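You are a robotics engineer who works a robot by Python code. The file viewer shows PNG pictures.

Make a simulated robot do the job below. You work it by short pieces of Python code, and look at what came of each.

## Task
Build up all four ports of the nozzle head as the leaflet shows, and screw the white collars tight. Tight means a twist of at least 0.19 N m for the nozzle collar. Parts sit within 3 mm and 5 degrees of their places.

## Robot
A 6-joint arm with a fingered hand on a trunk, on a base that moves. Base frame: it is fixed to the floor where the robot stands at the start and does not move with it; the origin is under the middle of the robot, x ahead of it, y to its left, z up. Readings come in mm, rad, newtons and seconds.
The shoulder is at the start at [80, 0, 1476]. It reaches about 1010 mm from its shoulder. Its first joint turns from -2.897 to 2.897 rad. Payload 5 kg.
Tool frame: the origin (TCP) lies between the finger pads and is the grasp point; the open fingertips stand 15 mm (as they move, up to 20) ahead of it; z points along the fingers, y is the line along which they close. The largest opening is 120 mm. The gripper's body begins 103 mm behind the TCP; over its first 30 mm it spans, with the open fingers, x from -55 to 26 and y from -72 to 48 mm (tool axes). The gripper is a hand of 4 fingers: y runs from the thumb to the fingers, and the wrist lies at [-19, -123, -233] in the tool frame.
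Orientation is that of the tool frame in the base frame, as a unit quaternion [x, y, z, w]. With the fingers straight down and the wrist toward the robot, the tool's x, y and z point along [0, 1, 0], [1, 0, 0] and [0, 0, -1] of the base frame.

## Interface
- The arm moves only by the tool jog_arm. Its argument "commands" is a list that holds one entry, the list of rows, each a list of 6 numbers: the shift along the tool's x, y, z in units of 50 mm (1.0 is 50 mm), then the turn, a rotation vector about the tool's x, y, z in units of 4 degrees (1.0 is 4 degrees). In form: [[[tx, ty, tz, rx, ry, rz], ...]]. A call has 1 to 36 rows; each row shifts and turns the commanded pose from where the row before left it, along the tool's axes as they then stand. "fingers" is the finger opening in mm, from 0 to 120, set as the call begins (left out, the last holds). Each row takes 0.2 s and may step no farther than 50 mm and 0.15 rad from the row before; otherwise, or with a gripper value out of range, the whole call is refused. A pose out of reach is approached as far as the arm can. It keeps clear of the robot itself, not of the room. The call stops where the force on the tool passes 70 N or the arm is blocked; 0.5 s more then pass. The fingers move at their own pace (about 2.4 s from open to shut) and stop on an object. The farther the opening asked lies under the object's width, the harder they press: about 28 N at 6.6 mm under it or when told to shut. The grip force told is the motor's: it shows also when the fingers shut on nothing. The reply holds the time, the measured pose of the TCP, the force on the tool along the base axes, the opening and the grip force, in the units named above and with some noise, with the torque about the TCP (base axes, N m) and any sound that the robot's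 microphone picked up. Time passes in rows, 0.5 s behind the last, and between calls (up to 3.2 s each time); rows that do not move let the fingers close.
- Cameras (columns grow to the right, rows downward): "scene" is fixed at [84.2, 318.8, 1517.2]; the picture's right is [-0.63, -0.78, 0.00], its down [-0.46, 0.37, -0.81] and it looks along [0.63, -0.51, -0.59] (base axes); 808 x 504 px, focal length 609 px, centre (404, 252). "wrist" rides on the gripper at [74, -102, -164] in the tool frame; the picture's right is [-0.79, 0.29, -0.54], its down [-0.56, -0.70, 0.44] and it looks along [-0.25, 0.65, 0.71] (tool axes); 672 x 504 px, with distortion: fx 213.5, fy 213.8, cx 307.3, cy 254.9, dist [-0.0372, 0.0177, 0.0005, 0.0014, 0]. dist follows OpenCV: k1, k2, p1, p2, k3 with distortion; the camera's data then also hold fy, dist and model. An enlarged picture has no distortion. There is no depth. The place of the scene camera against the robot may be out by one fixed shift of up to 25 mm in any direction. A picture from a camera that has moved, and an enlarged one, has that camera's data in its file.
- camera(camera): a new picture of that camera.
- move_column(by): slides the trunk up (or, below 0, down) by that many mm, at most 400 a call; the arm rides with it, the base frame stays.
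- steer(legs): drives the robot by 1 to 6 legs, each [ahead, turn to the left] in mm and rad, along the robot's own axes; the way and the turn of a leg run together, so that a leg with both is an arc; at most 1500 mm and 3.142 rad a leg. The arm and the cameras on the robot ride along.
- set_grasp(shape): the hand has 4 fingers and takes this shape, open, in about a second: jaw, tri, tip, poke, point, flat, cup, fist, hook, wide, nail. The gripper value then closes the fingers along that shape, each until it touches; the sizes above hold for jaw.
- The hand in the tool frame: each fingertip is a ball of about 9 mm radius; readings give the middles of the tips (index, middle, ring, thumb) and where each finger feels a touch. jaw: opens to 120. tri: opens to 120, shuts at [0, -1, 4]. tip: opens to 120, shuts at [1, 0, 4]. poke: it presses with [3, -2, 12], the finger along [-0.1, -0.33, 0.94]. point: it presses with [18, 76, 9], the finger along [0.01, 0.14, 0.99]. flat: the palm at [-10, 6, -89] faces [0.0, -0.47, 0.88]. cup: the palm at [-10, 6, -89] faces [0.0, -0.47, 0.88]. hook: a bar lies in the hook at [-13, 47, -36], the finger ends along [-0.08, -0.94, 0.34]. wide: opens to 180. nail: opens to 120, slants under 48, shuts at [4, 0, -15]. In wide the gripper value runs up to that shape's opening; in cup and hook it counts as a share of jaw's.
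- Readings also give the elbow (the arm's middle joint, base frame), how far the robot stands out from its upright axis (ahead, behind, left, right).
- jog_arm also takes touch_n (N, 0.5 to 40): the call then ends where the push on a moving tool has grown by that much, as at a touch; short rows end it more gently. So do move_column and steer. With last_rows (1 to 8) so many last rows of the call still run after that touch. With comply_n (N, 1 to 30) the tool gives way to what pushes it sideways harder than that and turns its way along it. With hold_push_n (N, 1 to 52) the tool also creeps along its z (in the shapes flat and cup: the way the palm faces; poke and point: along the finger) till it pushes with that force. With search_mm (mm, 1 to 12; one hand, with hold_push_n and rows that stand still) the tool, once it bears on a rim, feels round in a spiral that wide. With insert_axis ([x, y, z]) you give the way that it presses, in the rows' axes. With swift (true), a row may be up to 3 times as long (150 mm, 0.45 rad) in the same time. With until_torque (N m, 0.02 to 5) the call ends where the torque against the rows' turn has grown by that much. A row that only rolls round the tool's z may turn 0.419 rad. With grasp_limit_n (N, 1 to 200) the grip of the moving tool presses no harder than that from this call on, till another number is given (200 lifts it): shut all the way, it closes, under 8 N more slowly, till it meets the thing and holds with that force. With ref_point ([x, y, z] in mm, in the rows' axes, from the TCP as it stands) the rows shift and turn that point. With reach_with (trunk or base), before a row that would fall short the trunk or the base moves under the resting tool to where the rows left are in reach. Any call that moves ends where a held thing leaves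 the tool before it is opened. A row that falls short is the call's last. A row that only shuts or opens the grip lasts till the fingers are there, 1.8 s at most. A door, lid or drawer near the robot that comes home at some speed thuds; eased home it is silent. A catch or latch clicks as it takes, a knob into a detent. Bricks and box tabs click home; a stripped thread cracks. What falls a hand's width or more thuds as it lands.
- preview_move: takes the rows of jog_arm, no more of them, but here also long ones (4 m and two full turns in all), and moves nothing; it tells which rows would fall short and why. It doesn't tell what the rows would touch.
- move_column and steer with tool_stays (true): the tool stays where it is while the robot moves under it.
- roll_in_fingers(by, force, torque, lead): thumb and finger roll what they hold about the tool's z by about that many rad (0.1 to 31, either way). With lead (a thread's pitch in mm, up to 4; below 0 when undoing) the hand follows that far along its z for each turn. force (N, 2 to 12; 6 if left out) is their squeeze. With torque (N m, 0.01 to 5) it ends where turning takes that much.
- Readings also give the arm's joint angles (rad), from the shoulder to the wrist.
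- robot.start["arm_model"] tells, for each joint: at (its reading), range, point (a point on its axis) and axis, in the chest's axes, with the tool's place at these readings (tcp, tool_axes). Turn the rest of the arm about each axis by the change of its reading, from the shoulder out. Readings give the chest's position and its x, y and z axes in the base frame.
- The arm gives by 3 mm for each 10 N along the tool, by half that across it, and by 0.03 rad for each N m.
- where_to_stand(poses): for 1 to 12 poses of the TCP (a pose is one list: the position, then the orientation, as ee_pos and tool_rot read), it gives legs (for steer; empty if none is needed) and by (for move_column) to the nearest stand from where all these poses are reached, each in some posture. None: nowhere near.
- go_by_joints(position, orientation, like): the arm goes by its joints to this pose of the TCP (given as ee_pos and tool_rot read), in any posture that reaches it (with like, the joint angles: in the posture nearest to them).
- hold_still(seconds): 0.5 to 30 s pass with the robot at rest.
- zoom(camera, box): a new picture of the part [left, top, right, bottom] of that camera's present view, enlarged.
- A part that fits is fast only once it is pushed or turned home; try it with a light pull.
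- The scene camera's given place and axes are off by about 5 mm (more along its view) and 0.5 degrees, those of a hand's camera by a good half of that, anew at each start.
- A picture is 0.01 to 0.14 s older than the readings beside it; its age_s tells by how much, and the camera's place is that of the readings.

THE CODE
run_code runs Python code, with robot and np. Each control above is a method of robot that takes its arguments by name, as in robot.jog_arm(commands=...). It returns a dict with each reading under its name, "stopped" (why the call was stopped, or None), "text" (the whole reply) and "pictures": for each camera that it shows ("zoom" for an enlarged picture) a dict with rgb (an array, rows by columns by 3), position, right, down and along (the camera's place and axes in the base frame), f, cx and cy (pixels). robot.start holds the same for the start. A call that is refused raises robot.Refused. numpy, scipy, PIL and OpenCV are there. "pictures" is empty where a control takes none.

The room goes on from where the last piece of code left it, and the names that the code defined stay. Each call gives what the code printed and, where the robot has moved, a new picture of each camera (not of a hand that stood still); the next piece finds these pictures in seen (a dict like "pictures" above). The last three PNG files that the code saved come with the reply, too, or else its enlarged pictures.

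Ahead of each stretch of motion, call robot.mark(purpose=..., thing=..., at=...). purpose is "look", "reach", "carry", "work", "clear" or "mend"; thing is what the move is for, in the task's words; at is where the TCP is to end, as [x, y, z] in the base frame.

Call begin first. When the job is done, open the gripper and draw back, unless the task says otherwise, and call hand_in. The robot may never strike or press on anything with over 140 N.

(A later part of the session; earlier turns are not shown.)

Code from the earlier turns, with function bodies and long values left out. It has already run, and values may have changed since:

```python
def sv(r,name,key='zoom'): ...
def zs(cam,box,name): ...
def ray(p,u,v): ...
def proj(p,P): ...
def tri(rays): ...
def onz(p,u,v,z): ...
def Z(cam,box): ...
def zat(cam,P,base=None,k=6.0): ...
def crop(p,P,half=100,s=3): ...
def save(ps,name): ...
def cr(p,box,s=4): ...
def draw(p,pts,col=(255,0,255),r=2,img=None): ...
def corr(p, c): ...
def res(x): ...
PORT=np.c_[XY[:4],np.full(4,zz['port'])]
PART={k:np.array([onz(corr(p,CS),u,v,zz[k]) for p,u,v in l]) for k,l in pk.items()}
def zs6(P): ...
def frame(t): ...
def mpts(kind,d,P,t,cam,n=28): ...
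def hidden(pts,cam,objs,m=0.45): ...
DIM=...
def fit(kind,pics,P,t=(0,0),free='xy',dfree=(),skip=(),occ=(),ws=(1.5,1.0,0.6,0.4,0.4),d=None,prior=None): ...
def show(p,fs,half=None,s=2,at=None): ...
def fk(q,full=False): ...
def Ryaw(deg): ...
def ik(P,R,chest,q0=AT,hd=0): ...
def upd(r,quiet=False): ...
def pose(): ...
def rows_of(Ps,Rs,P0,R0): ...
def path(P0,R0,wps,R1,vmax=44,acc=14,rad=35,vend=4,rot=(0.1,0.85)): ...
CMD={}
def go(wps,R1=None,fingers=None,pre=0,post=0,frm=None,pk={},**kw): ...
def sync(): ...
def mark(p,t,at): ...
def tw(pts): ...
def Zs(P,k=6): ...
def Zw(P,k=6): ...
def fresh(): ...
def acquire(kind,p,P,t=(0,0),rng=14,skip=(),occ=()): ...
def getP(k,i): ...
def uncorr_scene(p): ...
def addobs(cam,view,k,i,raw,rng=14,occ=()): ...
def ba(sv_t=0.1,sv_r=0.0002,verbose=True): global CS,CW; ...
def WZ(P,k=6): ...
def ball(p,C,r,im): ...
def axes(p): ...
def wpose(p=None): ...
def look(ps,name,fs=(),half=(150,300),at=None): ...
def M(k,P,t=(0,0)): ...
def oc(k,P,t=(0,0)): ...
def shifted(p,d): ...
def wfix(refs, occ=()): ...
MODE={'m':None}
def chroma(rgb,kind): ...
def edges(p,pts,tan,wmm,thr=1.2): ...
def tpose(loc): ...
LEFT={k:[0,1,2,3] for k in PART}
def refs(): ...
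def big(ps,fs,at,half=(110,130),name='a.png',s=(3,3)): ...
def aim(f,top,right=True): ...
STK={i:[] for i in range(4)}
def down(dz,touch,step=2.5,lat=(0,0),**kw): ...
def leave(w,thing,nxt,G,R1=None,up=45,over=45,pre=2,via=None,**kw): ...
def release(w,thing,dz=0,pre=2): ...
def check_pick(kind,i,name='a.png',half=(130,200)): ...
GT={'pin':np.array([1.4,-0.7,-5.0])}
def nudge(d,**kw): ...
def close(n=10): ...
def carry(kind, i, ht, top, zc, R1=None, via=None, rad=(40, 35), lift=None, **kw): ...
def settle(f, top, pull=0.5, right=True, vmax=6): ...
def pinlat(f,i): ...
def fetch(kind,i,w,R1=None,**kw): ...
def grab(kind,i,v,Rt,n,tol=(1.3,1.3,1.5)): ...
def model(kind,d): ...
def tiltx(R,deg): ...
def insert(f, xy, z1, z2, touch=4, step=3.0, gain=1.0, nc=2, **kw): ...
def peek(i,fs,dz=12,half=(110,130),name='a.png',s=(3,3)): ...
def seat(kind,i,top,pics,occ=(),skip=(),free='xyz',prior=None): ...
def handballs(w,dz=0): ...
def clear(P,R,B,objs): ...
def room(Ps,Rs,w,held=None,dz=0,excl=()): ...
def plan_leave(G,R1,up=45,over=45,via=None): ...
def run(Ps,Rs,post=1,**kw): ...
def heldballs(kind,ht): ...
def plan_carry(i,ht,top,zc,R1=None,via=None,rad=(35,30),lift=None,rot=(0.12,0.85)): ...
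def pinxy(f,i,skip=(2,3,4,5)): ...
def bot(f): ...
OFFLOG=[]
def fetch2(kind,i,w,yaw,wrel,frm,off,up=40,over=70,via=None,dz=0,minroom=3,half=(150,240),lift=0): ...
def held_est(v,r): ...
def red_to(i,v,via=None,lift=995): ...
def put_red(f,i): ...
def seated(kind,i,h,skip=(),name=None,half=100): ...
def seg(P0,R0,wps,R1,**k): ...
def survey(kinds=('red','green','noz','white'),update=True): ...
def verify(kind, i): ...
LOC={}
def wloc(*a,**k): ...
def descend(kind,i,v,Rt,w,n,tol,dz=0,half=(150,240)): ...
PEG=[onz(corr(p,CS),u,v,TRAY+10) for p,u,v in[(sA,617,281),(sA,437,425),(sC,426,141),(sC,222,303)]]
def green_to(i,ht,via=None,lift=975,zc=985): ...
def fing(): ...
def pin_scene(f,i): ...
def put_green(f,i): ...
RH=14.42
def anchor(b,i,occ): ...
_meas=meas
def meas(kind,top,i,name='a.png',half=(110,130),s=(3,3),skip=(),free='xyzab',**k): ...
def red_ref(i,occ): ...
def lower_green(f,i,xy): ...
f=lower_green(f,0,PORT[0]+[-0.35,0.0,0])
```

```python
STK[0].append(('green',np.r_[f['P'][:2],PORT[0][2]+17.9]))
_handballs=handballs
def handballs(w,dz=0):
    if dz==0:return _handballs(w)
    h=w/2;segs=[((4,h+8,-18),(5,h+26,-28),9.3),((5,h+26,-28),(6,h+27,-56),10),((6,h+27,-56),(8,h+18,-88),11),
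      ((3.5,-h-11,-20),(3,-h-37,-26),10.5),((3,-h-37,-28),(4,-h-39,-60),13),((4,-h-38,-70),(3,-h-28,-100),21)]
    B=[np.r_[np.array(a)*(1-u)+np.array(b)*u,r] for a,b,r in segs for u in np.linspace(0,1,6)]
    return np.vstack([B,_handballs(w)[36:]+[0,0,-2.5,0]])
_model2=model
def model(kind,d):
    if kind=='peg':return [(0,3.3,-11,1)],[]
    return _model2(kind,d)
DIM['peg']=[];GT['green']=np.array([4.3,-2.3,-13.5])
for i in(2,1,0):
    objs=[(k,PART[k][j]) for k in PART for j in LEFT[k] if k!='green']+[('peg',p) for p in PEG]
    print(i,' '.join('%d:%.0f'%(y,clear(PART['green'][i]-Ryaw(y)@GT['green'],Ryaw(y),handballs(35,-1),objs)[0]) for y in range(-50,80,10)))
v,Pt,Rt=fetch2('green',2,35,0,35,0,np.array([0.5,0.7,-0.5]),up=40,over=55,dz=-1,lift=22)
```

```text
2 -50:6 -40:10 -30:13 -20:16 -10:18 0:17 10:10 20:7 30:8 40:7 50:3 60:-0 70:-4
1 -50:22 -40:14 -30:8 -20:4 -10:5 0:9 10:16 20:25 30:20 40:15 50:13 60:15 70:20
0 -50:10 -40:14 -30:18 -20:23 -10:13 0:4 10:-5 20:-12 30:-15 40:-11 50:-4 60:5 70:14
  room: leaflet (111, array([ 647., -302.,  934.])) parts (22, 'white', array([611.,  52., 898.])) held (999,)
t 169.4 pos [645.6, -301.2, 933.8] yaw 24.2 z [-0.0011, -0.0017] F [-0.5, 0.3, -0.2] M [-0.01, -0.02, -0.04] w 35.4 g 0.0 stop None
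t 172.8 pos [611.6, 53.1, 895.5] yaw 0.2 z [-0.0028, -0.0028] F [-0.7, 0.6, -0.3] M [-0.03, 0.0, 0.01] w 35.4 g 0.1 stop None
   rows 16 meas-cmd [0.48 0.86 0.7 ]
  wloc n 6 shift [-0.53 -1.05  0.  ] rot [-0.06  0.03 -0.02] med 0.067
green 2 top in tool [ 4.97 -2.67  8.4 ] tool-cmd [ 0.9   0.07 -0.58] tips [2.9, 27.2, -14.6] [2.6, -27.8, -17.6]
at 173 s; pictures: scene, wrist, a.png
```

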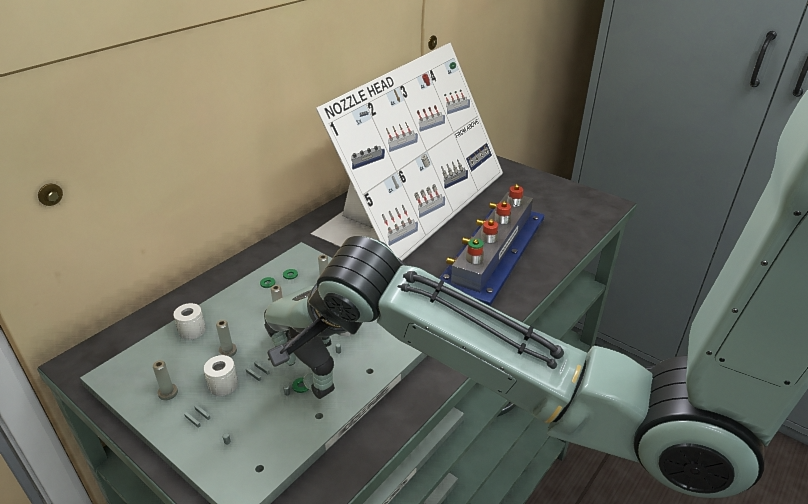

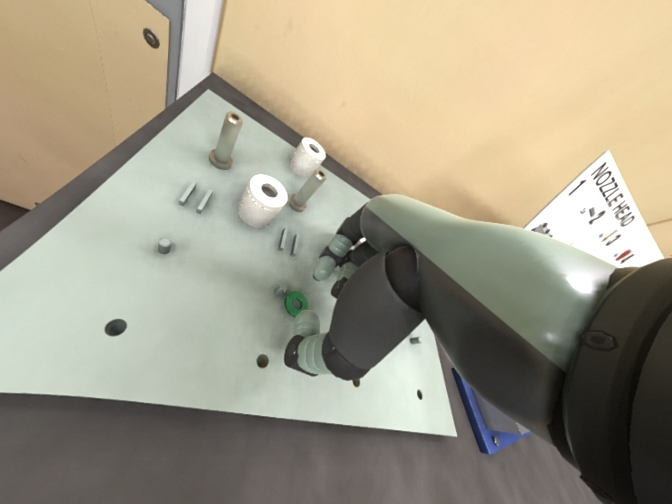

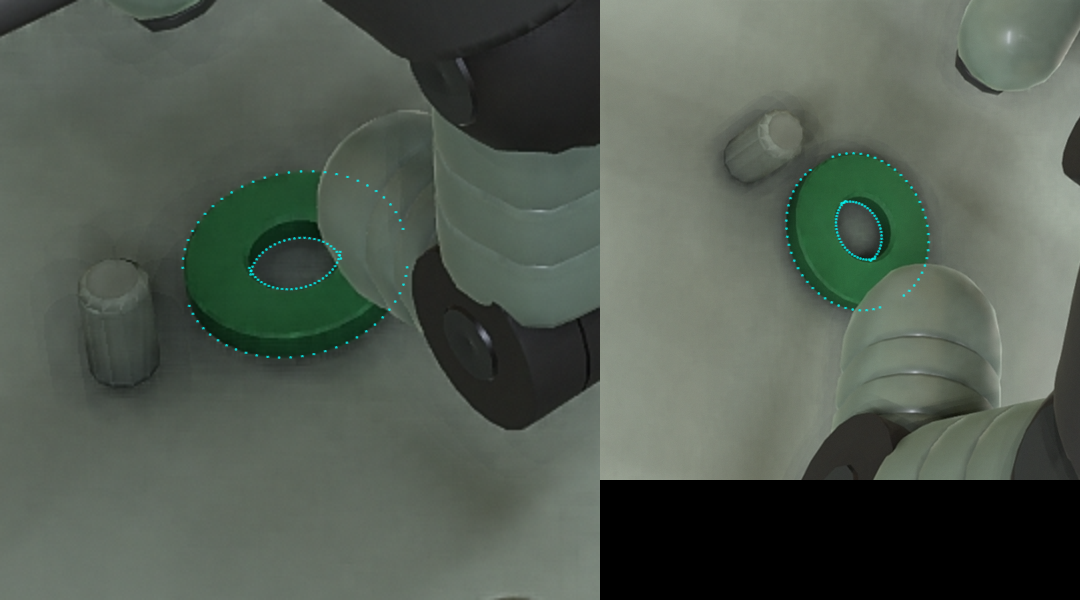

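```python
def take_green(i,v,Rt):
    if not verify('green',i):print('not where expected');return None
    e=Rt@(v-GT['green']);P0=CMD['P'].copy();G=P0+e+[0,0,1.5];oz=(tpose(LOC['c'])[0]-P0)[2]
    mark('reach','green washer',G+[0,0,-2]);run(*seg(P0,CMD['R'],[np.r_[G[:2],P0[2]+e[2]*0.4],G],CMD['R'],acc=7,vmax=12,vend=2,rad=4),post=0)
    for _ in range(3):
        r=upd(robot.jog_arm(commands=[[[0.]*6]*5],hold_push_n=3));print('   ',r['mean force'],r.get('touch'))
        if r['mean force'][2]>1.5 or r['contact_force'][2]>2.3:break
    else:print('no touch');return None
    v,Pt,Rt=check_pick('green',i,half=(150,240),name='c.png')
    if abs(v[0]-GT['green'][0])>2.2 or abs(v[1]-GT['green'][1])>3.5:print('off');return None
    r=upd(robot.jog_arm(commands=[[[0.]*6]*2],fingers=0,grasp_limit_n=5,hold_push_n=3));print('   ',r['fingertips'],r.get('touch'))
    CMD['P'][2]=Pt[2]-oz-0.7
    if not(15<r['width']<26):print('no hold');return None
    LEFT['green'].remove(i);ft=np.array(r['fingertips']);return np.array([v[0],(ft[0,1]+ft[3,1])/2-1.2,-12.6])
POFF=[np.array(o) for o in([0.7,1.3,0],[0.7,1.6,0],[0.6,1.9,0],[0.2,2.4,0])]
ht=take_green(2,v,Rt)
if ht is not None:f=green_to(1,ht)
```

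```text
verify [-0.   -0.04  0.  ] 99 0.86
t 174.0 pos [608.6, 53.5, 873.9] yaw 0.2 z [-0.0028, -0.0028] F [0.2, 0.1, -0.3] M [0.0, 0.05, -0.01] w 35.4 g 0.1 stop None
   rows 4 meas-cmd [-2.1   0.68 -0.49]
t 175.3 pos [609.6, 53.0, 871.9] yaw 0.2 z [0.0014, -0.0014] F [-0.9, 0.0, 2.6] M [0.01, -0.07, -0.03] w 36.0 g 0.0 stop None
    [0.62, 0.14, 1.97] [[8.0, 20.9, -5.3], None, None, None]
  wloc n 6 shift [0.84 0.58 1.68] rot [ 0.12  0.03 -0.01] med 0.072
green 2 top in tool [  4.19  -1.3  -13.84] tool-cmd [-0.03  0.22 -2.43] tips [2.5, 25.6, -14.6] [2.6, -27.8, -17.6]
t 177.2 pos [609.2, 52.8, 871.5] yaw 0.2 z [-0.0014, -0.0042] F [-1.2, -0.1, 3.1] M [0.03, -0.04, -0.01] w 19.4 g 4.9 stop None
    [[4.4, 16.7, -16.3], [-11.4, -3.9, -64.9], [-32.9, -7.8, -73.4], [2.9, -19.7, -16.5]] [[6.1, 10.6, -10.0], None, None, [2.2, -12.7, -8.7]]
  room: leaflet (117, array([ 654., -236.,  982.])) parts (25, 'white', array([611.,  53., 896.])) held (42, 'pin', array([ 664., -296.,  983.]))
t 182.1 pos [672.9, -365.4, 949.5] yaw 24.1 z [0.0023, -0.0039] F [-0.4, -0.2, -0.9] M [0.02, 0.0, 0.03] w 18.3 g 4.9 stop None
   rows 23 meas-cmd [-0.96 -1.15 -0.44]
[[4.4, 16.7, -16.3], [-10.9, -4.3, -66.7], [-33.9, -6.1, -76.5], [2.9, -19.7, -16.5]] [[1.6, 10.0, -8.7], None, None, [0.4, -12.0, -7.7]]
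  wloc n 5 shift [-0.05  1.21  0.8 ] rot [0.02 0.02 0.  ] med 0.057
green top-port [-1.08 -0.99 32.78] bottom-port [-1.15 -1.08 29.31] tilt [-1.57  1.09] n 173 good 0.91 | in tool [  4.97  -2.29 -13.04] tool-cmd [-0.41 -0.3  -0.44]
  red 1 [-0.59 -0.11 14.42] 88 0.89
  anchor [-0.17  0.21 -0.15] 77 0.96
=> green top-port [-1.54 -0.68 33.1 ] bottom-port [-1.62 -0.79 29.63] tilt [-1.77  1.38] n 174 good 0.94 | in tool [  5.17  -2.51 -13.51] tool-cmd [-0.59 -0.09 -0.59]
at 182 s; pictures: scene, wrist, c.png, a.png
```

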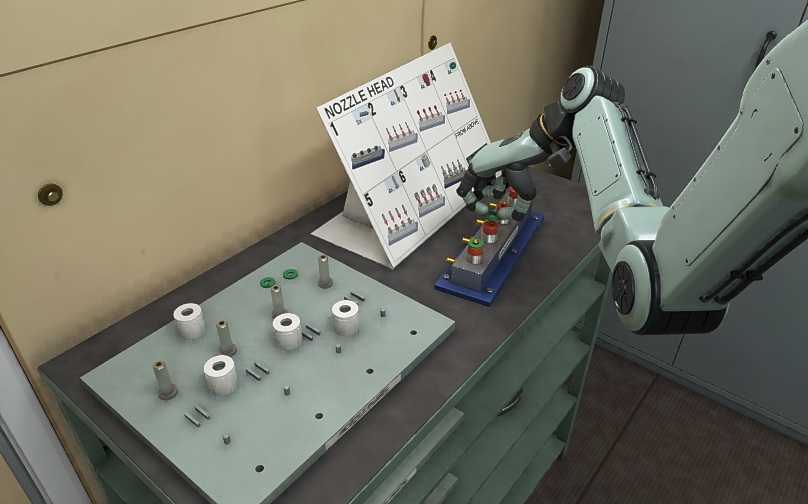

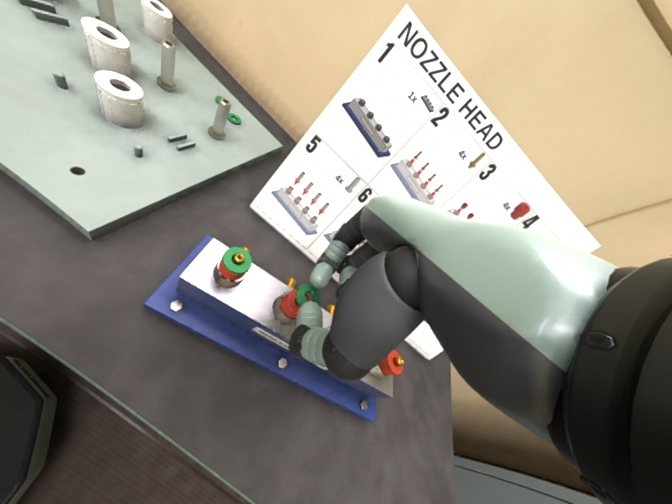

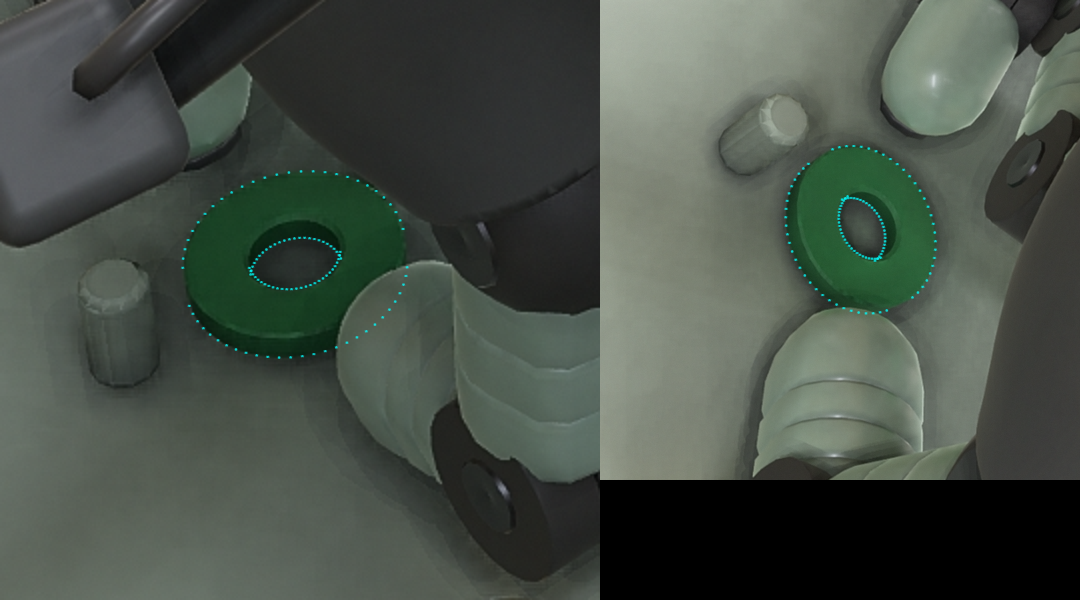

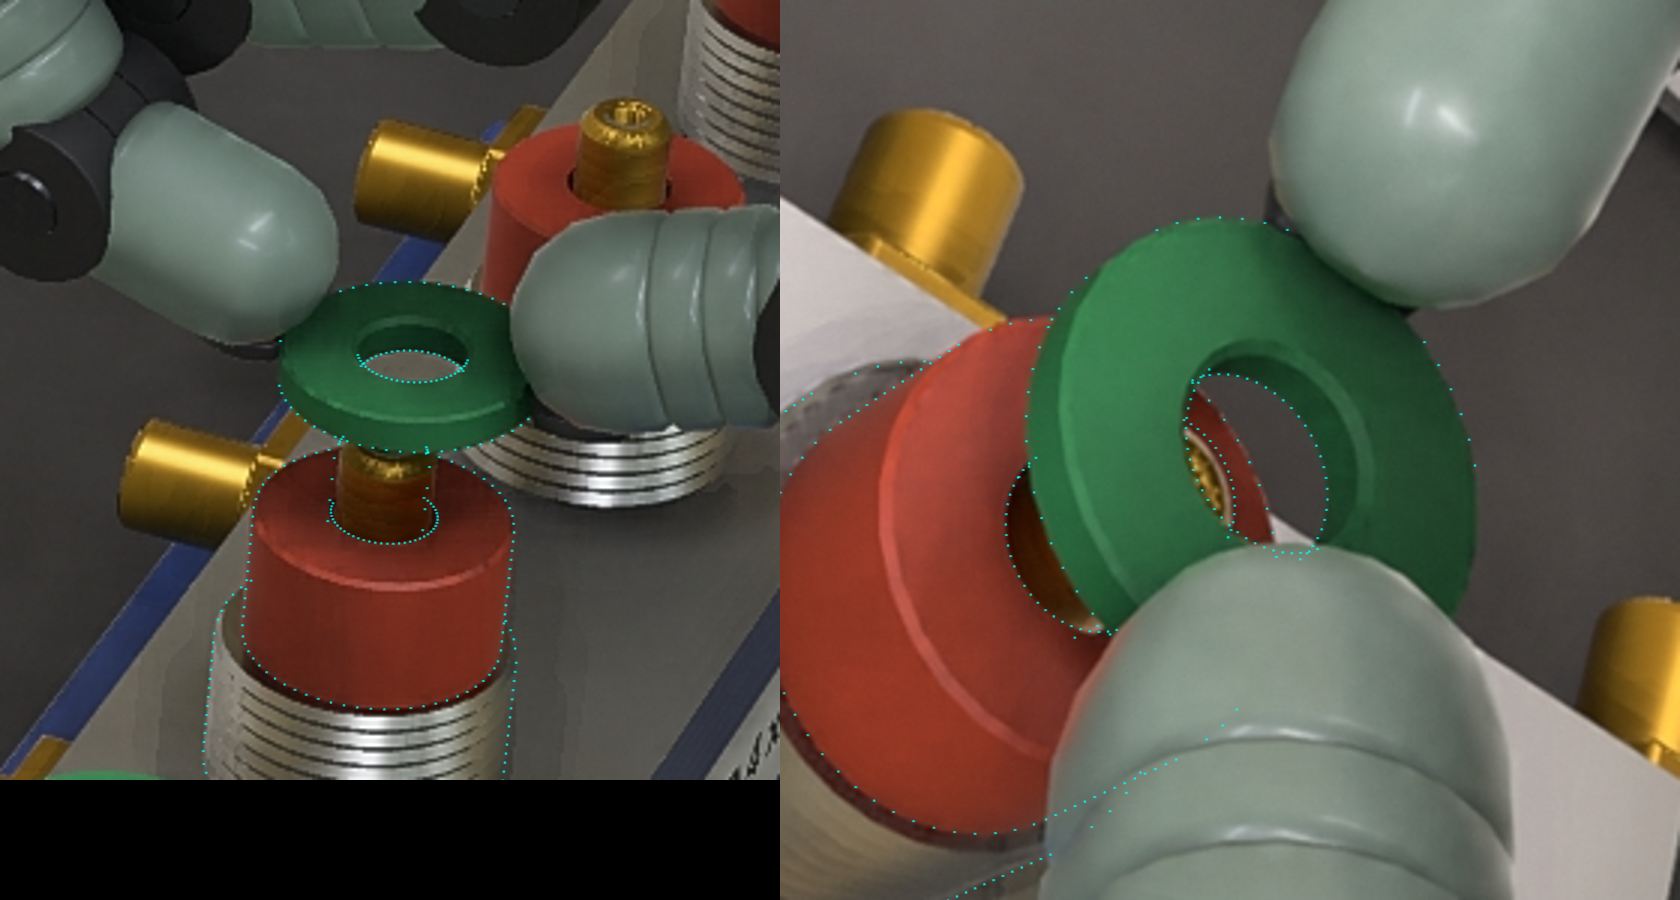

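```python
def put_green(f,i):
    z=PORT[i][2];OFFLOG.append((i,f['Pt']-CMD['P']));xy=0.6*pin_scene(f,i)+0.2*STK[i][1][1]+0.2*PORT[i];print('  aim',xy-PORT[i])
    if np.linalg.norm((bot(f)-xy)[:2])>2.0:
        top=np.r_[xy[:2],z+22.3+3.5+2.5];settle(f,top,pull=0.2,right=np.linalg.norm(f['t'])>0.045);f=meas('green',top,i,half=(130,150),s=(2,2))
    if np.linalg.norm((bot(f)-xy)[:2])<2.05 and f['good']>0.7:return lower_green(f,i,xy)
    print('not inserted');return f
f=put_green(f,1)
survey(('green','noz'))
```

```text
pin [ 0.13 -0.23 22.3 ] 34 0.76
  aim [-0.04 -0.16 16.26]
t 183.8 pos [674.7, -364.3, 940.0] yaw 24.1 z [0.0023, -0.0039] F [0.6, -0.9, 0.0] M [-0.01, 0.03, -0.02] w 17.6 g 5.0 stop stopped in row 6: the force on the tool changed by as much as was asked; the commanded pose now lies on the row's line, as far along as the tool got
   meas-cmd [-0.73 -0.66  5.26] [3.7, 16.6, -14.7] [2.9, -19.7, -16.5] [[2.1, 10.9, -8.4], None, None, [0.9, -13.3, -8.2]]
clock: 183.8
ee_pos: [674.7, -364.3, 940.0]
tool_rot: [0.544, 0.839, -0.001, 0.002]
contact_force: [0.6, -0.9, 0.0]
moment: [-0.01, 0.03, -0.02]
width: 17.6
gripper_force: 5.0
shape: nail
fingertips: [[3.7, 16.6, -14.7], [-10.9, -4.3, -66.7], [-33.9, -6.1, -76.5], [2.9, -19.7, -16.5]]
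touch: [[2.1, 10.9, -8.4], -, -, [0.9, -13.3, -8.2]]
joint angles: [0.688, 0.319, 0.0, 1.578, 0.546, -1.539, -0.965]
elbow: [301.1, -237.1, 1099.4]
joints allow a turn about the tool's z of: [2.618, -1.396]
trunk travel left (down, up): [-755.0, 85.0]
robot x, y, heading: [88.1, -140.0, 0.061]
stands out: [639.0, 296.0, 338.0, 378.0]
chest position: [86.4, -141.3, 1474.8]
chest axes: [[0.9983, 0.0578, 0.0001], [-0.0578, 0.9983, 0.0001], [-0.0001, -0.0001, 1.0]]
stopped in row 6: the force on the tool changed by as much as was asked; the commanded pose now lies on the row's line, as far along as the tool got
  wloc n 5 shift [0.58 0.68 0.71] rot [-0.01 -0.09 -0.05] med 0.054
green top-port [ 0.86  0.46 23.28] bottom-port [ 0.79  0.35 19.8 ] tilt [-1.74  1.13] n 163 good 0.75 | in tool [  4.84  -2.24 -12.48] tool-cmd [-0.15  0.62  5.82]
  red 1 [-0.07  0.22 14.42] 57 0.68
  anchor [ 0.56 -0.41  0.47] 18 0.78
=> green top-port [ 0.86  0.46 23.28] bottom-port [ 0.79  0.35 19.8 ] tilt [-1.73  1.13] n 163 good 0.75 | in tool [  4.84  -2.24 -12.48] tool-cmd [-0.15  0.62  5.82]
at 184 s; pictures: scene, wrist, b.png
```

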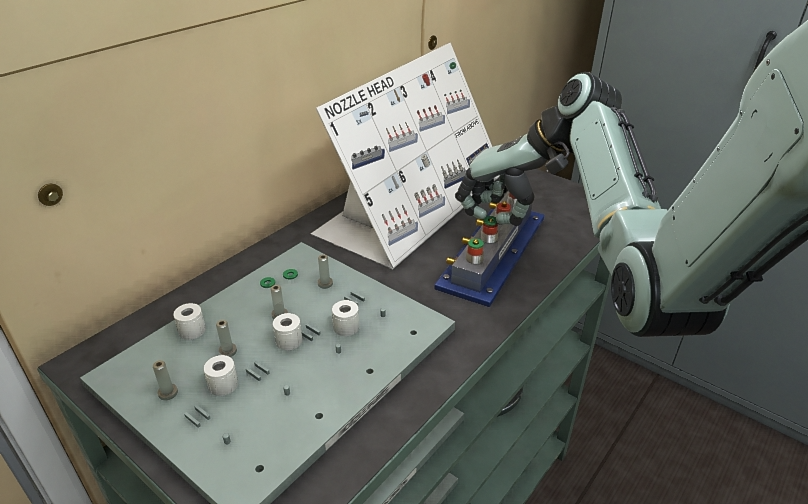

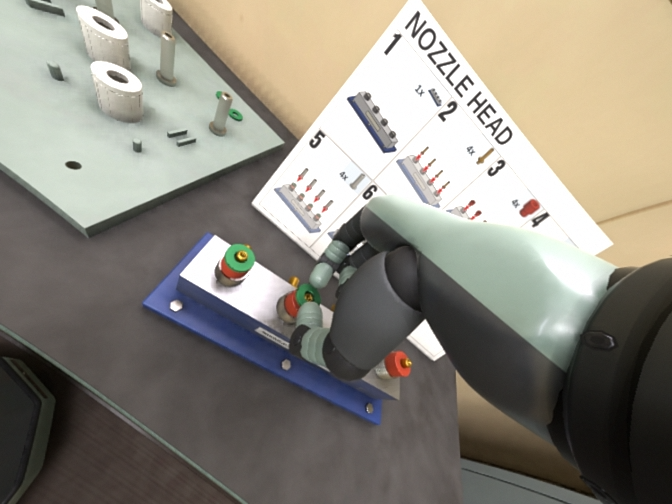

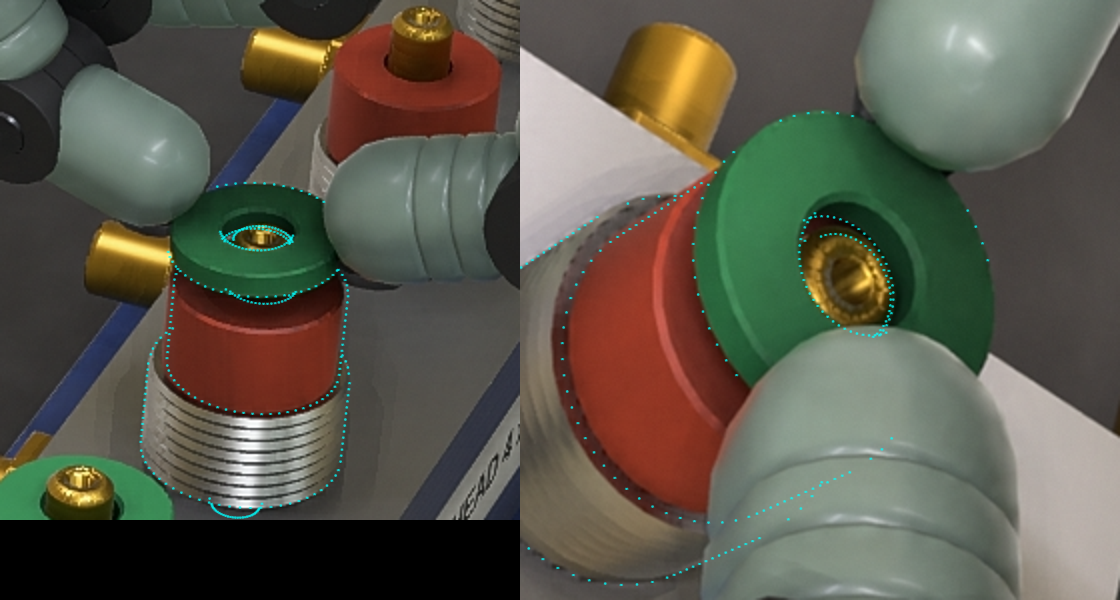

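```python
r=down(f['P'][2]-PORT[1][2]-17.9,4,step=1.8,lat=(-0.7,-0.5));oz=(f['Pt']-CMD['P'])[2];print(r['stopped'])
f=meas('green',PORT[1]+[0,0,18.2],1,half=(130,150),s=(2,2),name='b.png')
```

```text
t 184.7 pos [675.1, -364.0, 935.3] yaw 24.1 z [0.0023, -0.0039] F [0.1, 0.0, 1.4] M [0.01, 0.01, -0.02] w 17.7 g 5.0 stop None
   went [-0.33 -0.36 -5.85] [3.7, 16.6, -14.7] [2.9, -19.7, -16.5] [[3.0, 9.5, -7.7], None, None, [1.1, -12.3, -8.7]]
None
  wloc n 5 shift [-0.66  1.3   0.87] rot [-0.08  0.   -0.08] med 0.072
green top-port [-0.07 -0.26 18.46] bottom-port [-0.18 -0.32 14.99] tilt [-0.94  1.91] n 125 good 0.85 | in tool [  4.91  -2.47 -12.6 ] tool-cmd [-0.13  0.43 -0.15]
  red 1 [-0.68  0.89 14.42] 31 0.9
  anchor [ 0.57 -0.12  0.45] 40 0.8
=> green top-port [ 0.75 -0.61 18.07] bottom-port [ 0.85 -0.55 14.59] tilt [ 1.08 -1.65] n 118 good 0.64 | in tool [  4.6   -2.33 -11.75] tool-cmd [0.44 0.32 0.3 ]
at 185 s; pictures: scene, wrist, b.png
```

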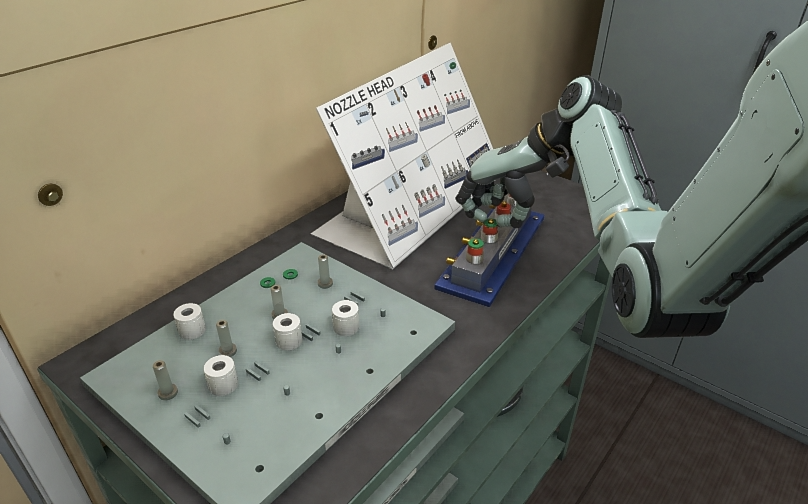

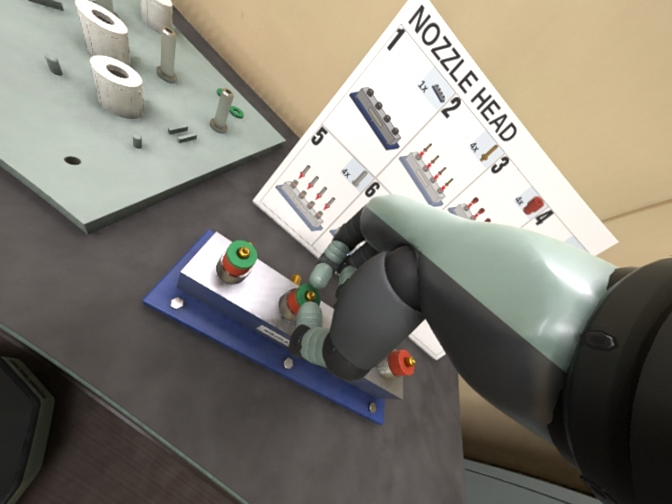

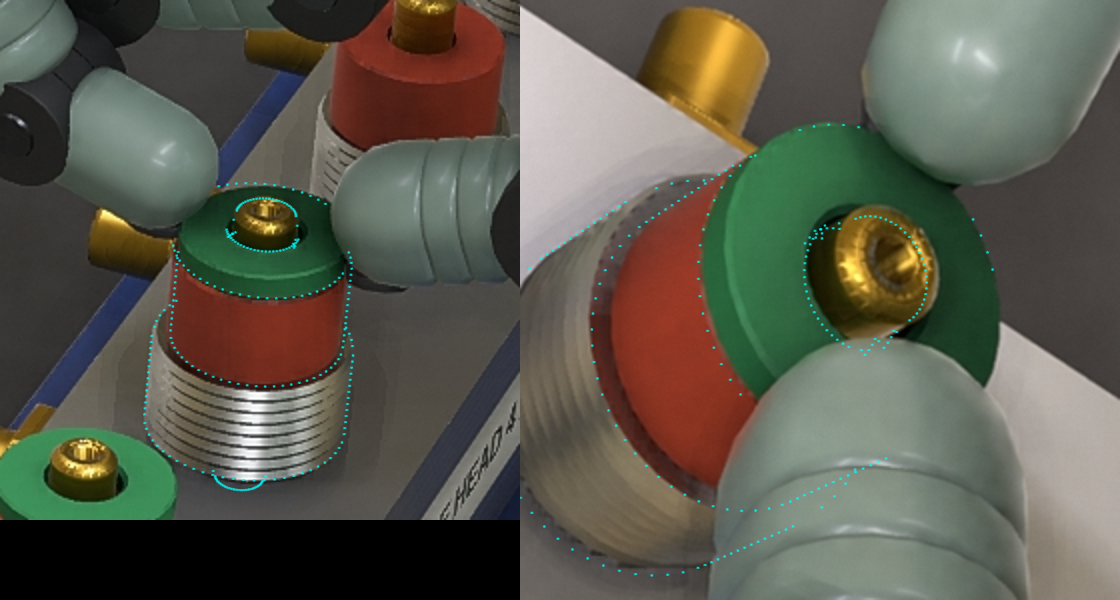

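```python
STK[1].append(('green',PORT[1]+[0,-0.25,17.9]))
def anchor(b,i,occ):
    oo=list(occ)+[oc('port',PORT[i])]+[oc(*e) for e in STK[i] if e[0]!='red'];Pk=STK[i][1][1];MODE['m']=None
    g=fit('red',[b],Pk,free='xyz',occ=oo,skip=(4,5),ws=(0.6,0.4,0.3),prior=np.r_[.3,.3,.3,np.ones(7)])
    v=Pk-b['position'];v/=np.linalg.norm(v);e=Pk-g['P'];e-=v*(v@e);print('  anchor',e,g['n'],round(g['good'],2))
    return e*0.6 if g['good']>0.8 and g['n']>45 else np.zeros(3)
v,Pt,Rt=fetch2('green',1,35,22,35,1,np.array([-0.3,0.3,-0.5]),up=50,over=75,via=[[690,-215,990],[775,-50,985]],dz=-1,lift=22)
```

```text
room: leaflet (61, array([ 728., -141.,  988.])) parts (27, 'green', array([840., -18., 895.])) held (999,)
t 186.2 pos [674.0, -365.7, 934.1] yaw 23.9 z [0.0023, -0.0039] F [0.3, 0.3, 0.7] M [0.0, -0.04, 0.0] w 34.8 g 0.1 stop None
t 190.2 pos [837.8, -16.4, 893.1] yaw 22.2 z [-0.0011, -0.0017] F [0.5, -0.3, 0.0] M [0.01, -0.03, 0.02] w 34.8 g 0.1 stop None
   rows 18 meas-cmd [-2.59  1.26 -1.7 ]
  wloc n 6 shift [-0.66  0.44  1.38] rot [0.07 0.   0.  ] med 0.079
green 1 top in tool [ 3.4  -0.57  6.86] tool-cmd [-2.22  0.51 -2.14] tips [3.2, 26.0, -15.0] [2.5, -27.6, -16.5]
at 190 s; pictures: scene, wrist, a.png
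```

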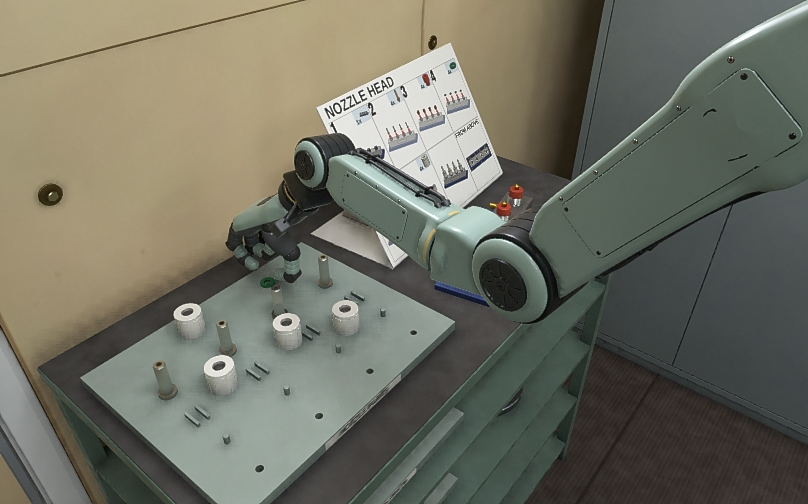

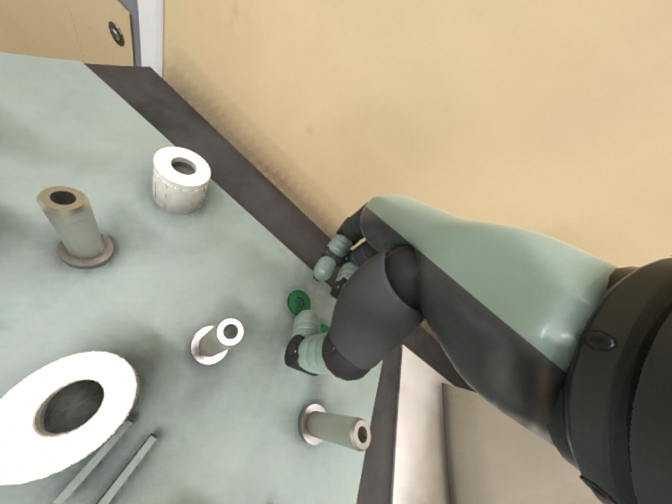

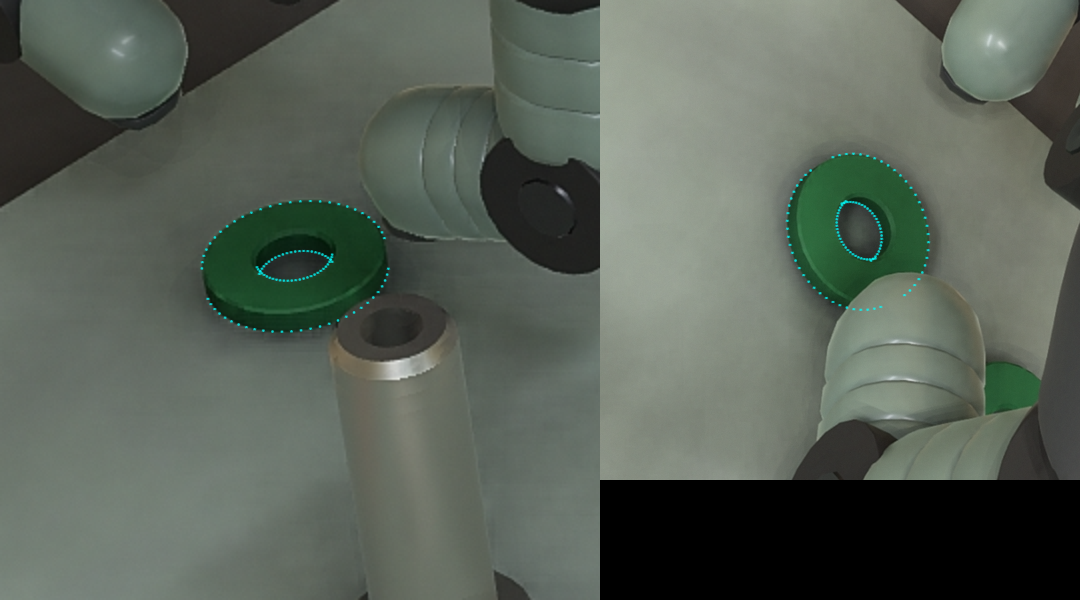

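```python
POFF=[np.array(o) for o in([0.3,0.8,0],[0.0,0.8,0],[0.0,1.4,0],[-0.2,2.0,0])]
ht=take_green(1,v,Rt)
if ht is not None:f=green_to(2,ht,via=[[765,-55,985],[690,-215,988]],lift=980)
```

```text
verify [-0.02 -0.04  0.  ] 102 0.82
t 191.3 pos [839.7, -16.1, 876.5] yaw 22.2 z [-0.0011, -0.0017] F [0.6, -0.5, -0.7] M [-0.01, -0.03, 0.0] w 34.8 g 0.0 stop None
   rows 4 meas-cmd [-2.61  1.78  0.56]
t 192.5 pos [840.8, -17.6, 872.0] yaw 22.3 z [0.0028, 0.0005] F [0.6, -2.4, 4.0] M [0.06, -0.05, -0.01] w 34.9 g 0.1 stop None
    [0.33, -0.29, 0.6] [[8.0, 21.0, -5.5], None, None, None]
  wloc n 6 shift [-0.83  0.29  0.51] rot [-0.07  0.03 -0.09] med 0.087
green 1 top in tool [  4.35  -3.21 -13.87] tool-cmd [-1.31  0.82 -4.  ] tips [2.7, 25.6, -16.0] [2.5, -27.6, -16.5]
t 194.0 pos [840.3, -18.4, 872.8] yaw 22.3 z [0.0017, -0.0011] F [-2.0, -0.7, 5.5] M [0.06, 0.03, 0.02] w 18.6 g 5.1 stop None
    [[3.8, 16.5, -14.8], [-10.2, -5.2, -59.2], [-31.8, -8.4, -69.2], [1.9, -21.1, -16.4]] [[3.9, 10.7, -9.0], None, None, [4.3, -13.7, -9.0]]
  room: leaflet (63, array([ 723., -145.,  987.])) parts (28, 'green', array([842., -18., 897.])) held (26, 'green', array([842., -18., 897.]))
t 199.0 pos [700.2, -425.1, 948.0] yaw 23.7 z [-0.0006, 0.0028] F [-0.3, -0.3, 1.0] M [0.02, 0.01, 0.01] w 17.1 g 4.8 stop None
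   rows 24 meas-cmd [-2.63  0.81 -1.94]
[[5.8, 16.2, -14.0], [-11.0, -3.3, -67.1], [-32.7, -5.5, -76.6], [3.2, -20.4, -15.3]] [[3.2, 9.9, -7.0], None, None, [6.3, -13.4, -7.3]]
  wloc n 4 shift [0.65 1.54 0.49] rot [-0.03  0.04 -0.08] med 0.064
green top-port [-0.57  0.82 30.66] bottom-port [-0.57  0.95 27.18] tilt [2.24 0.1 ] n 156 good 0.82 | in tool [  4.09  -2.95 -11.79] tool-cmd [-1.19  2.22 -1.34]
  red 2 [-0.4   0.85 14.42] 89 0.87
  anchor [-0.19 -0.58 -0.05] 62 0.95
=> green top-port [-0.49  0.49 30.44] bottom-port [-0.51  0.61 26.97] tilt [1.99 0.41] n 156 good 0.90 | in tool [  4.03  -2.77 -11.6 ] tool-cmd [-1.31  1.87 -1.36]
at 199 s; pictures: scene, wrist, c.png, a.png
```

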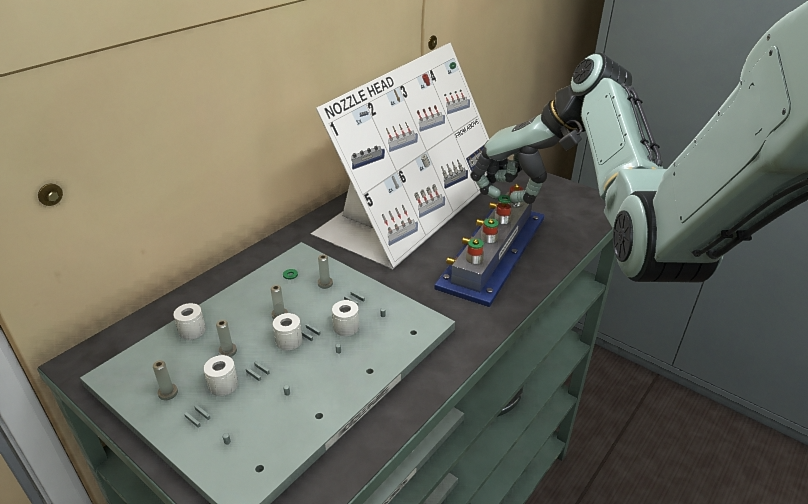

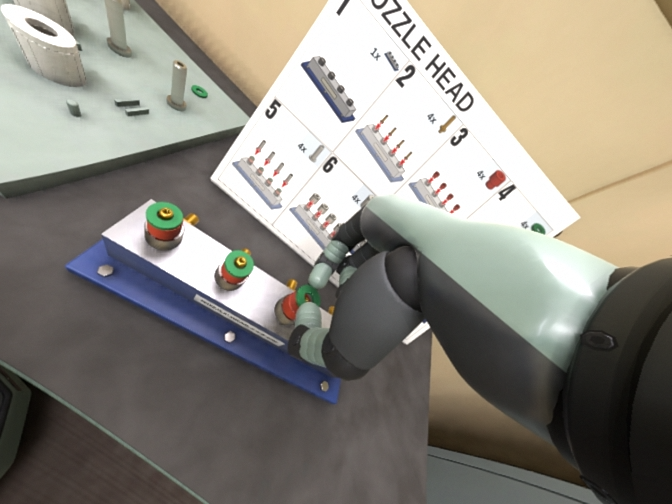

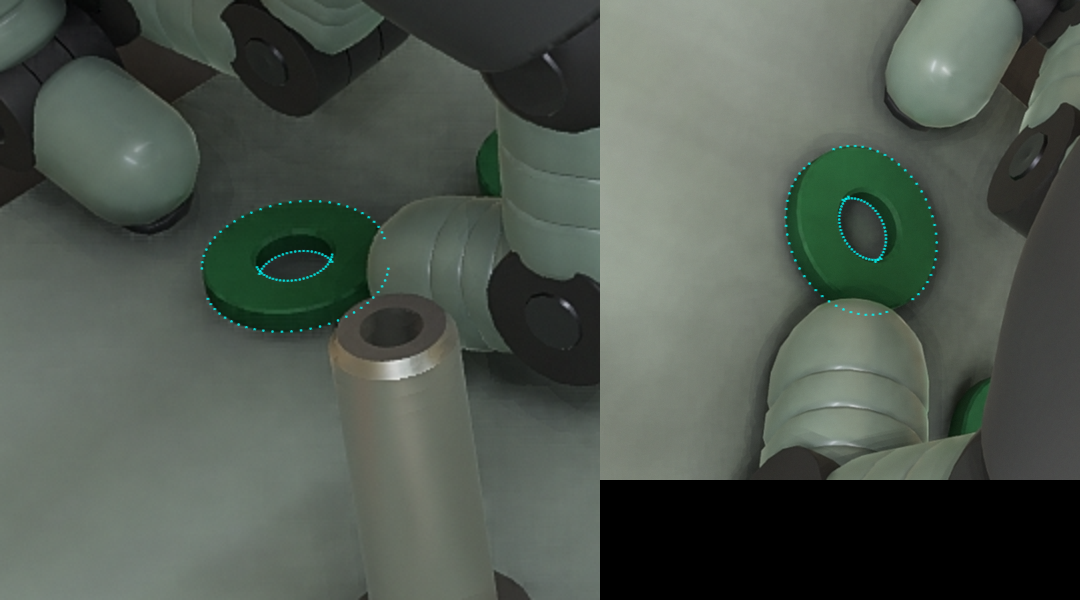

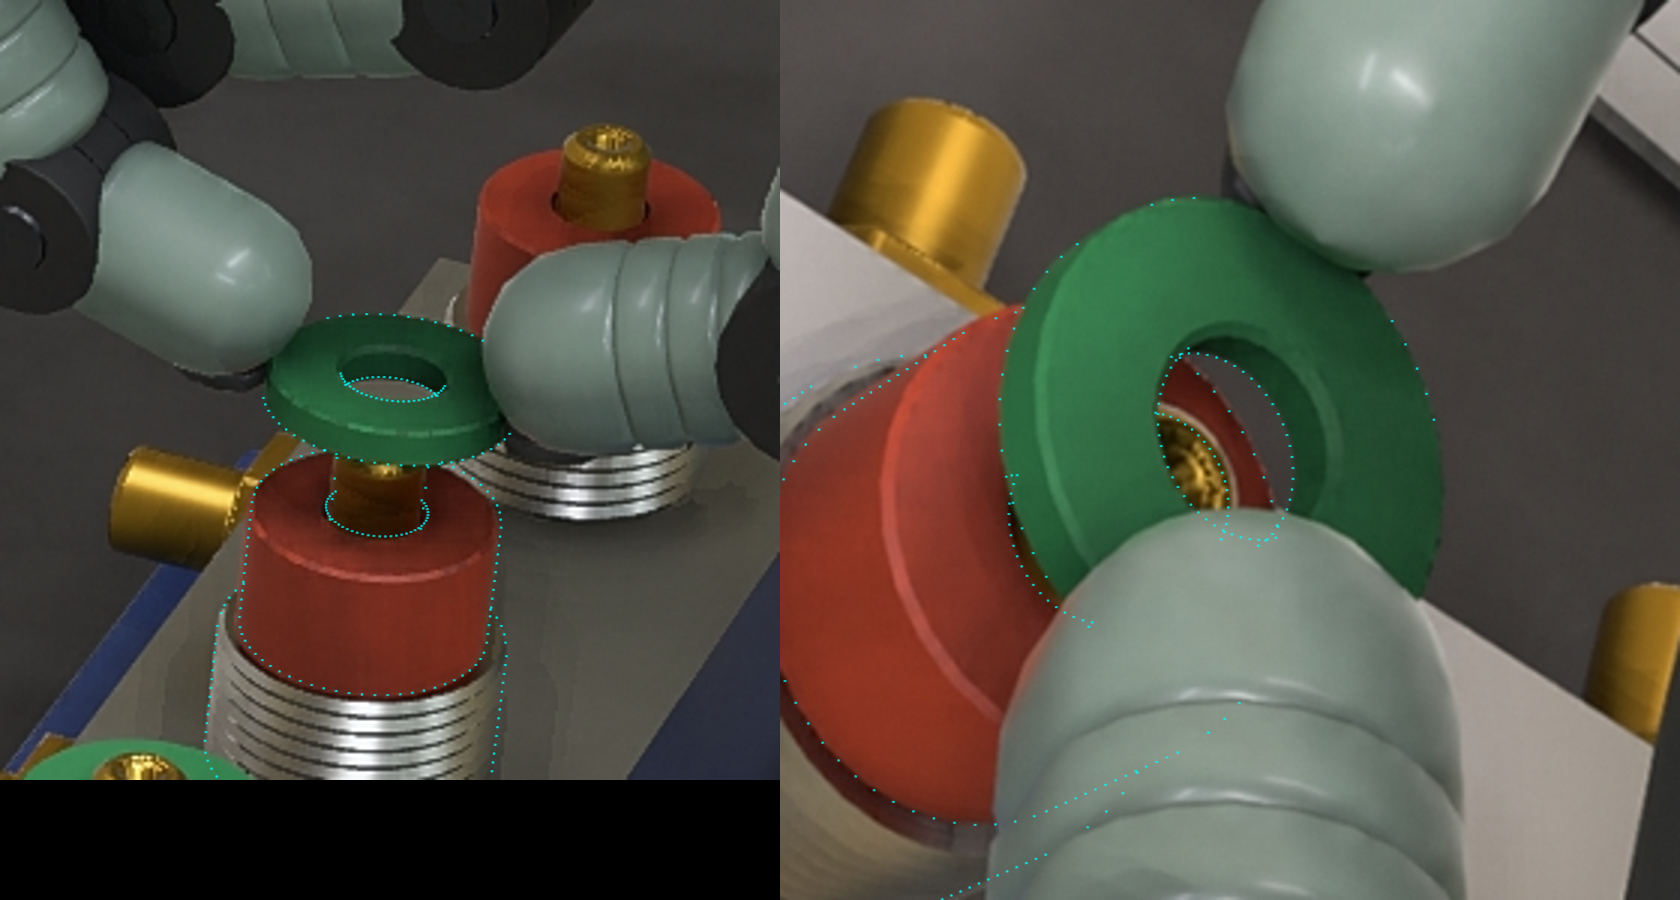

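```python
meas=_meas
STK[2][1]=('red',PORT[2]+[-0.1,0.7,RH])
f=meas('green',f['P'],2,half=(130,150),s=(2,2))
f=put_green(f,2)
survey(('green','noz'))
```

```text
wloc n 4 shift [0.72 1.73 0.85] rot [-0.08  0.04 -0.12] med 0.069
green top-port [-0.29  0.77 30.56] bottom-port [-0.25  0.93 27.09] tilt [ 2.72 -0.74] n 160 good 0.78 | in tool [  3.9   -2.75 -11.35] tool-cmd [-1.18  2.25 -0.99]
  pin [ 0.19  0.18 22.3 ] 26 0.65
  aim [ 0.09  0.25 16.26]
t 200.6 pos [701.0, -426.7, 941.0] yaw 23.7 z [-0.0139, -0.0506] F [-0.6, -1.3, 1.3] M [-0.02, -0.03, 0.02] w 16.7 g 4.9 stop stopped in row 6: the force on the tool changed by as much as was asked; the commanded pose now lies on the row's line, as far along as the tool got
   meas-cmd [-2.08  0.22  3.55] [4.4, 17.0, -14.2] [3.2, -20.4, -15.3] [[3.4, 11.2, -7.2], None, None, [5.0, -13.8, -7.6]]
clock: 200.6
ee_pos: [701.0, -426.7, 941.0]
tool_rot: [0.546, 0.837, -0.025, 0.008]
contact_force: [-0.6, -1.3, 1.3]
moment: [-0.02, -0.03, 0.02]
width: 16.7
gripper_force: 4.9
shape: nail
fingertips: [[4.4, 17.0, -14.2], [-11.0, -3.3, -67.1], [-32.7, -5.5, -76.6], [3.2, -20.4, -15.3]]
touch: [[3.4, 11.2, -7.2], -, -, [5.0, -13.8, -7.6]]
joint angles: [0.731, 0.459, 0.0, 1.375, 0.52, -1.497, -1.051]
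elbow: [336.6, -271.9, 1126.4]
joints allow a turn about the tool's z of: [3.142, -1.047]
trunk travel left (down, up): [-755.0, 85.0]
robot x, y, heading: [88.1, -140.0, 0.061]
stands out: [662.0, 296.0, 338.0, 430.0]
chest position: [85.6, -142.0, 1476.2]
chest axes: [[0.9983, 0.0578, 0.0001], [-0.0578, 0.9983, 0.0], [-0.0001, 0.0, 1.0]]
stopped in row 6: the force on the tool changed by as much as was asked; the commanded pose now lies on the row's line, as far along as the tool got
  wloc n 3 shift [-0.81  0.32 -0.29] rot [-0.11  0.01 -0.04] med 0.046
green top-port [-0.68  0.04 24.02] bottom-port [-0.78 -0.05 20.55] tilt [-1.49  1.68] n 159 good 0.86 | in tool [  4.41  -3.19 -12.38] tool-cmd [-1.34  1.66  4.03]
at 201 s; pictures: scene, wrist, a.png, b.png
```

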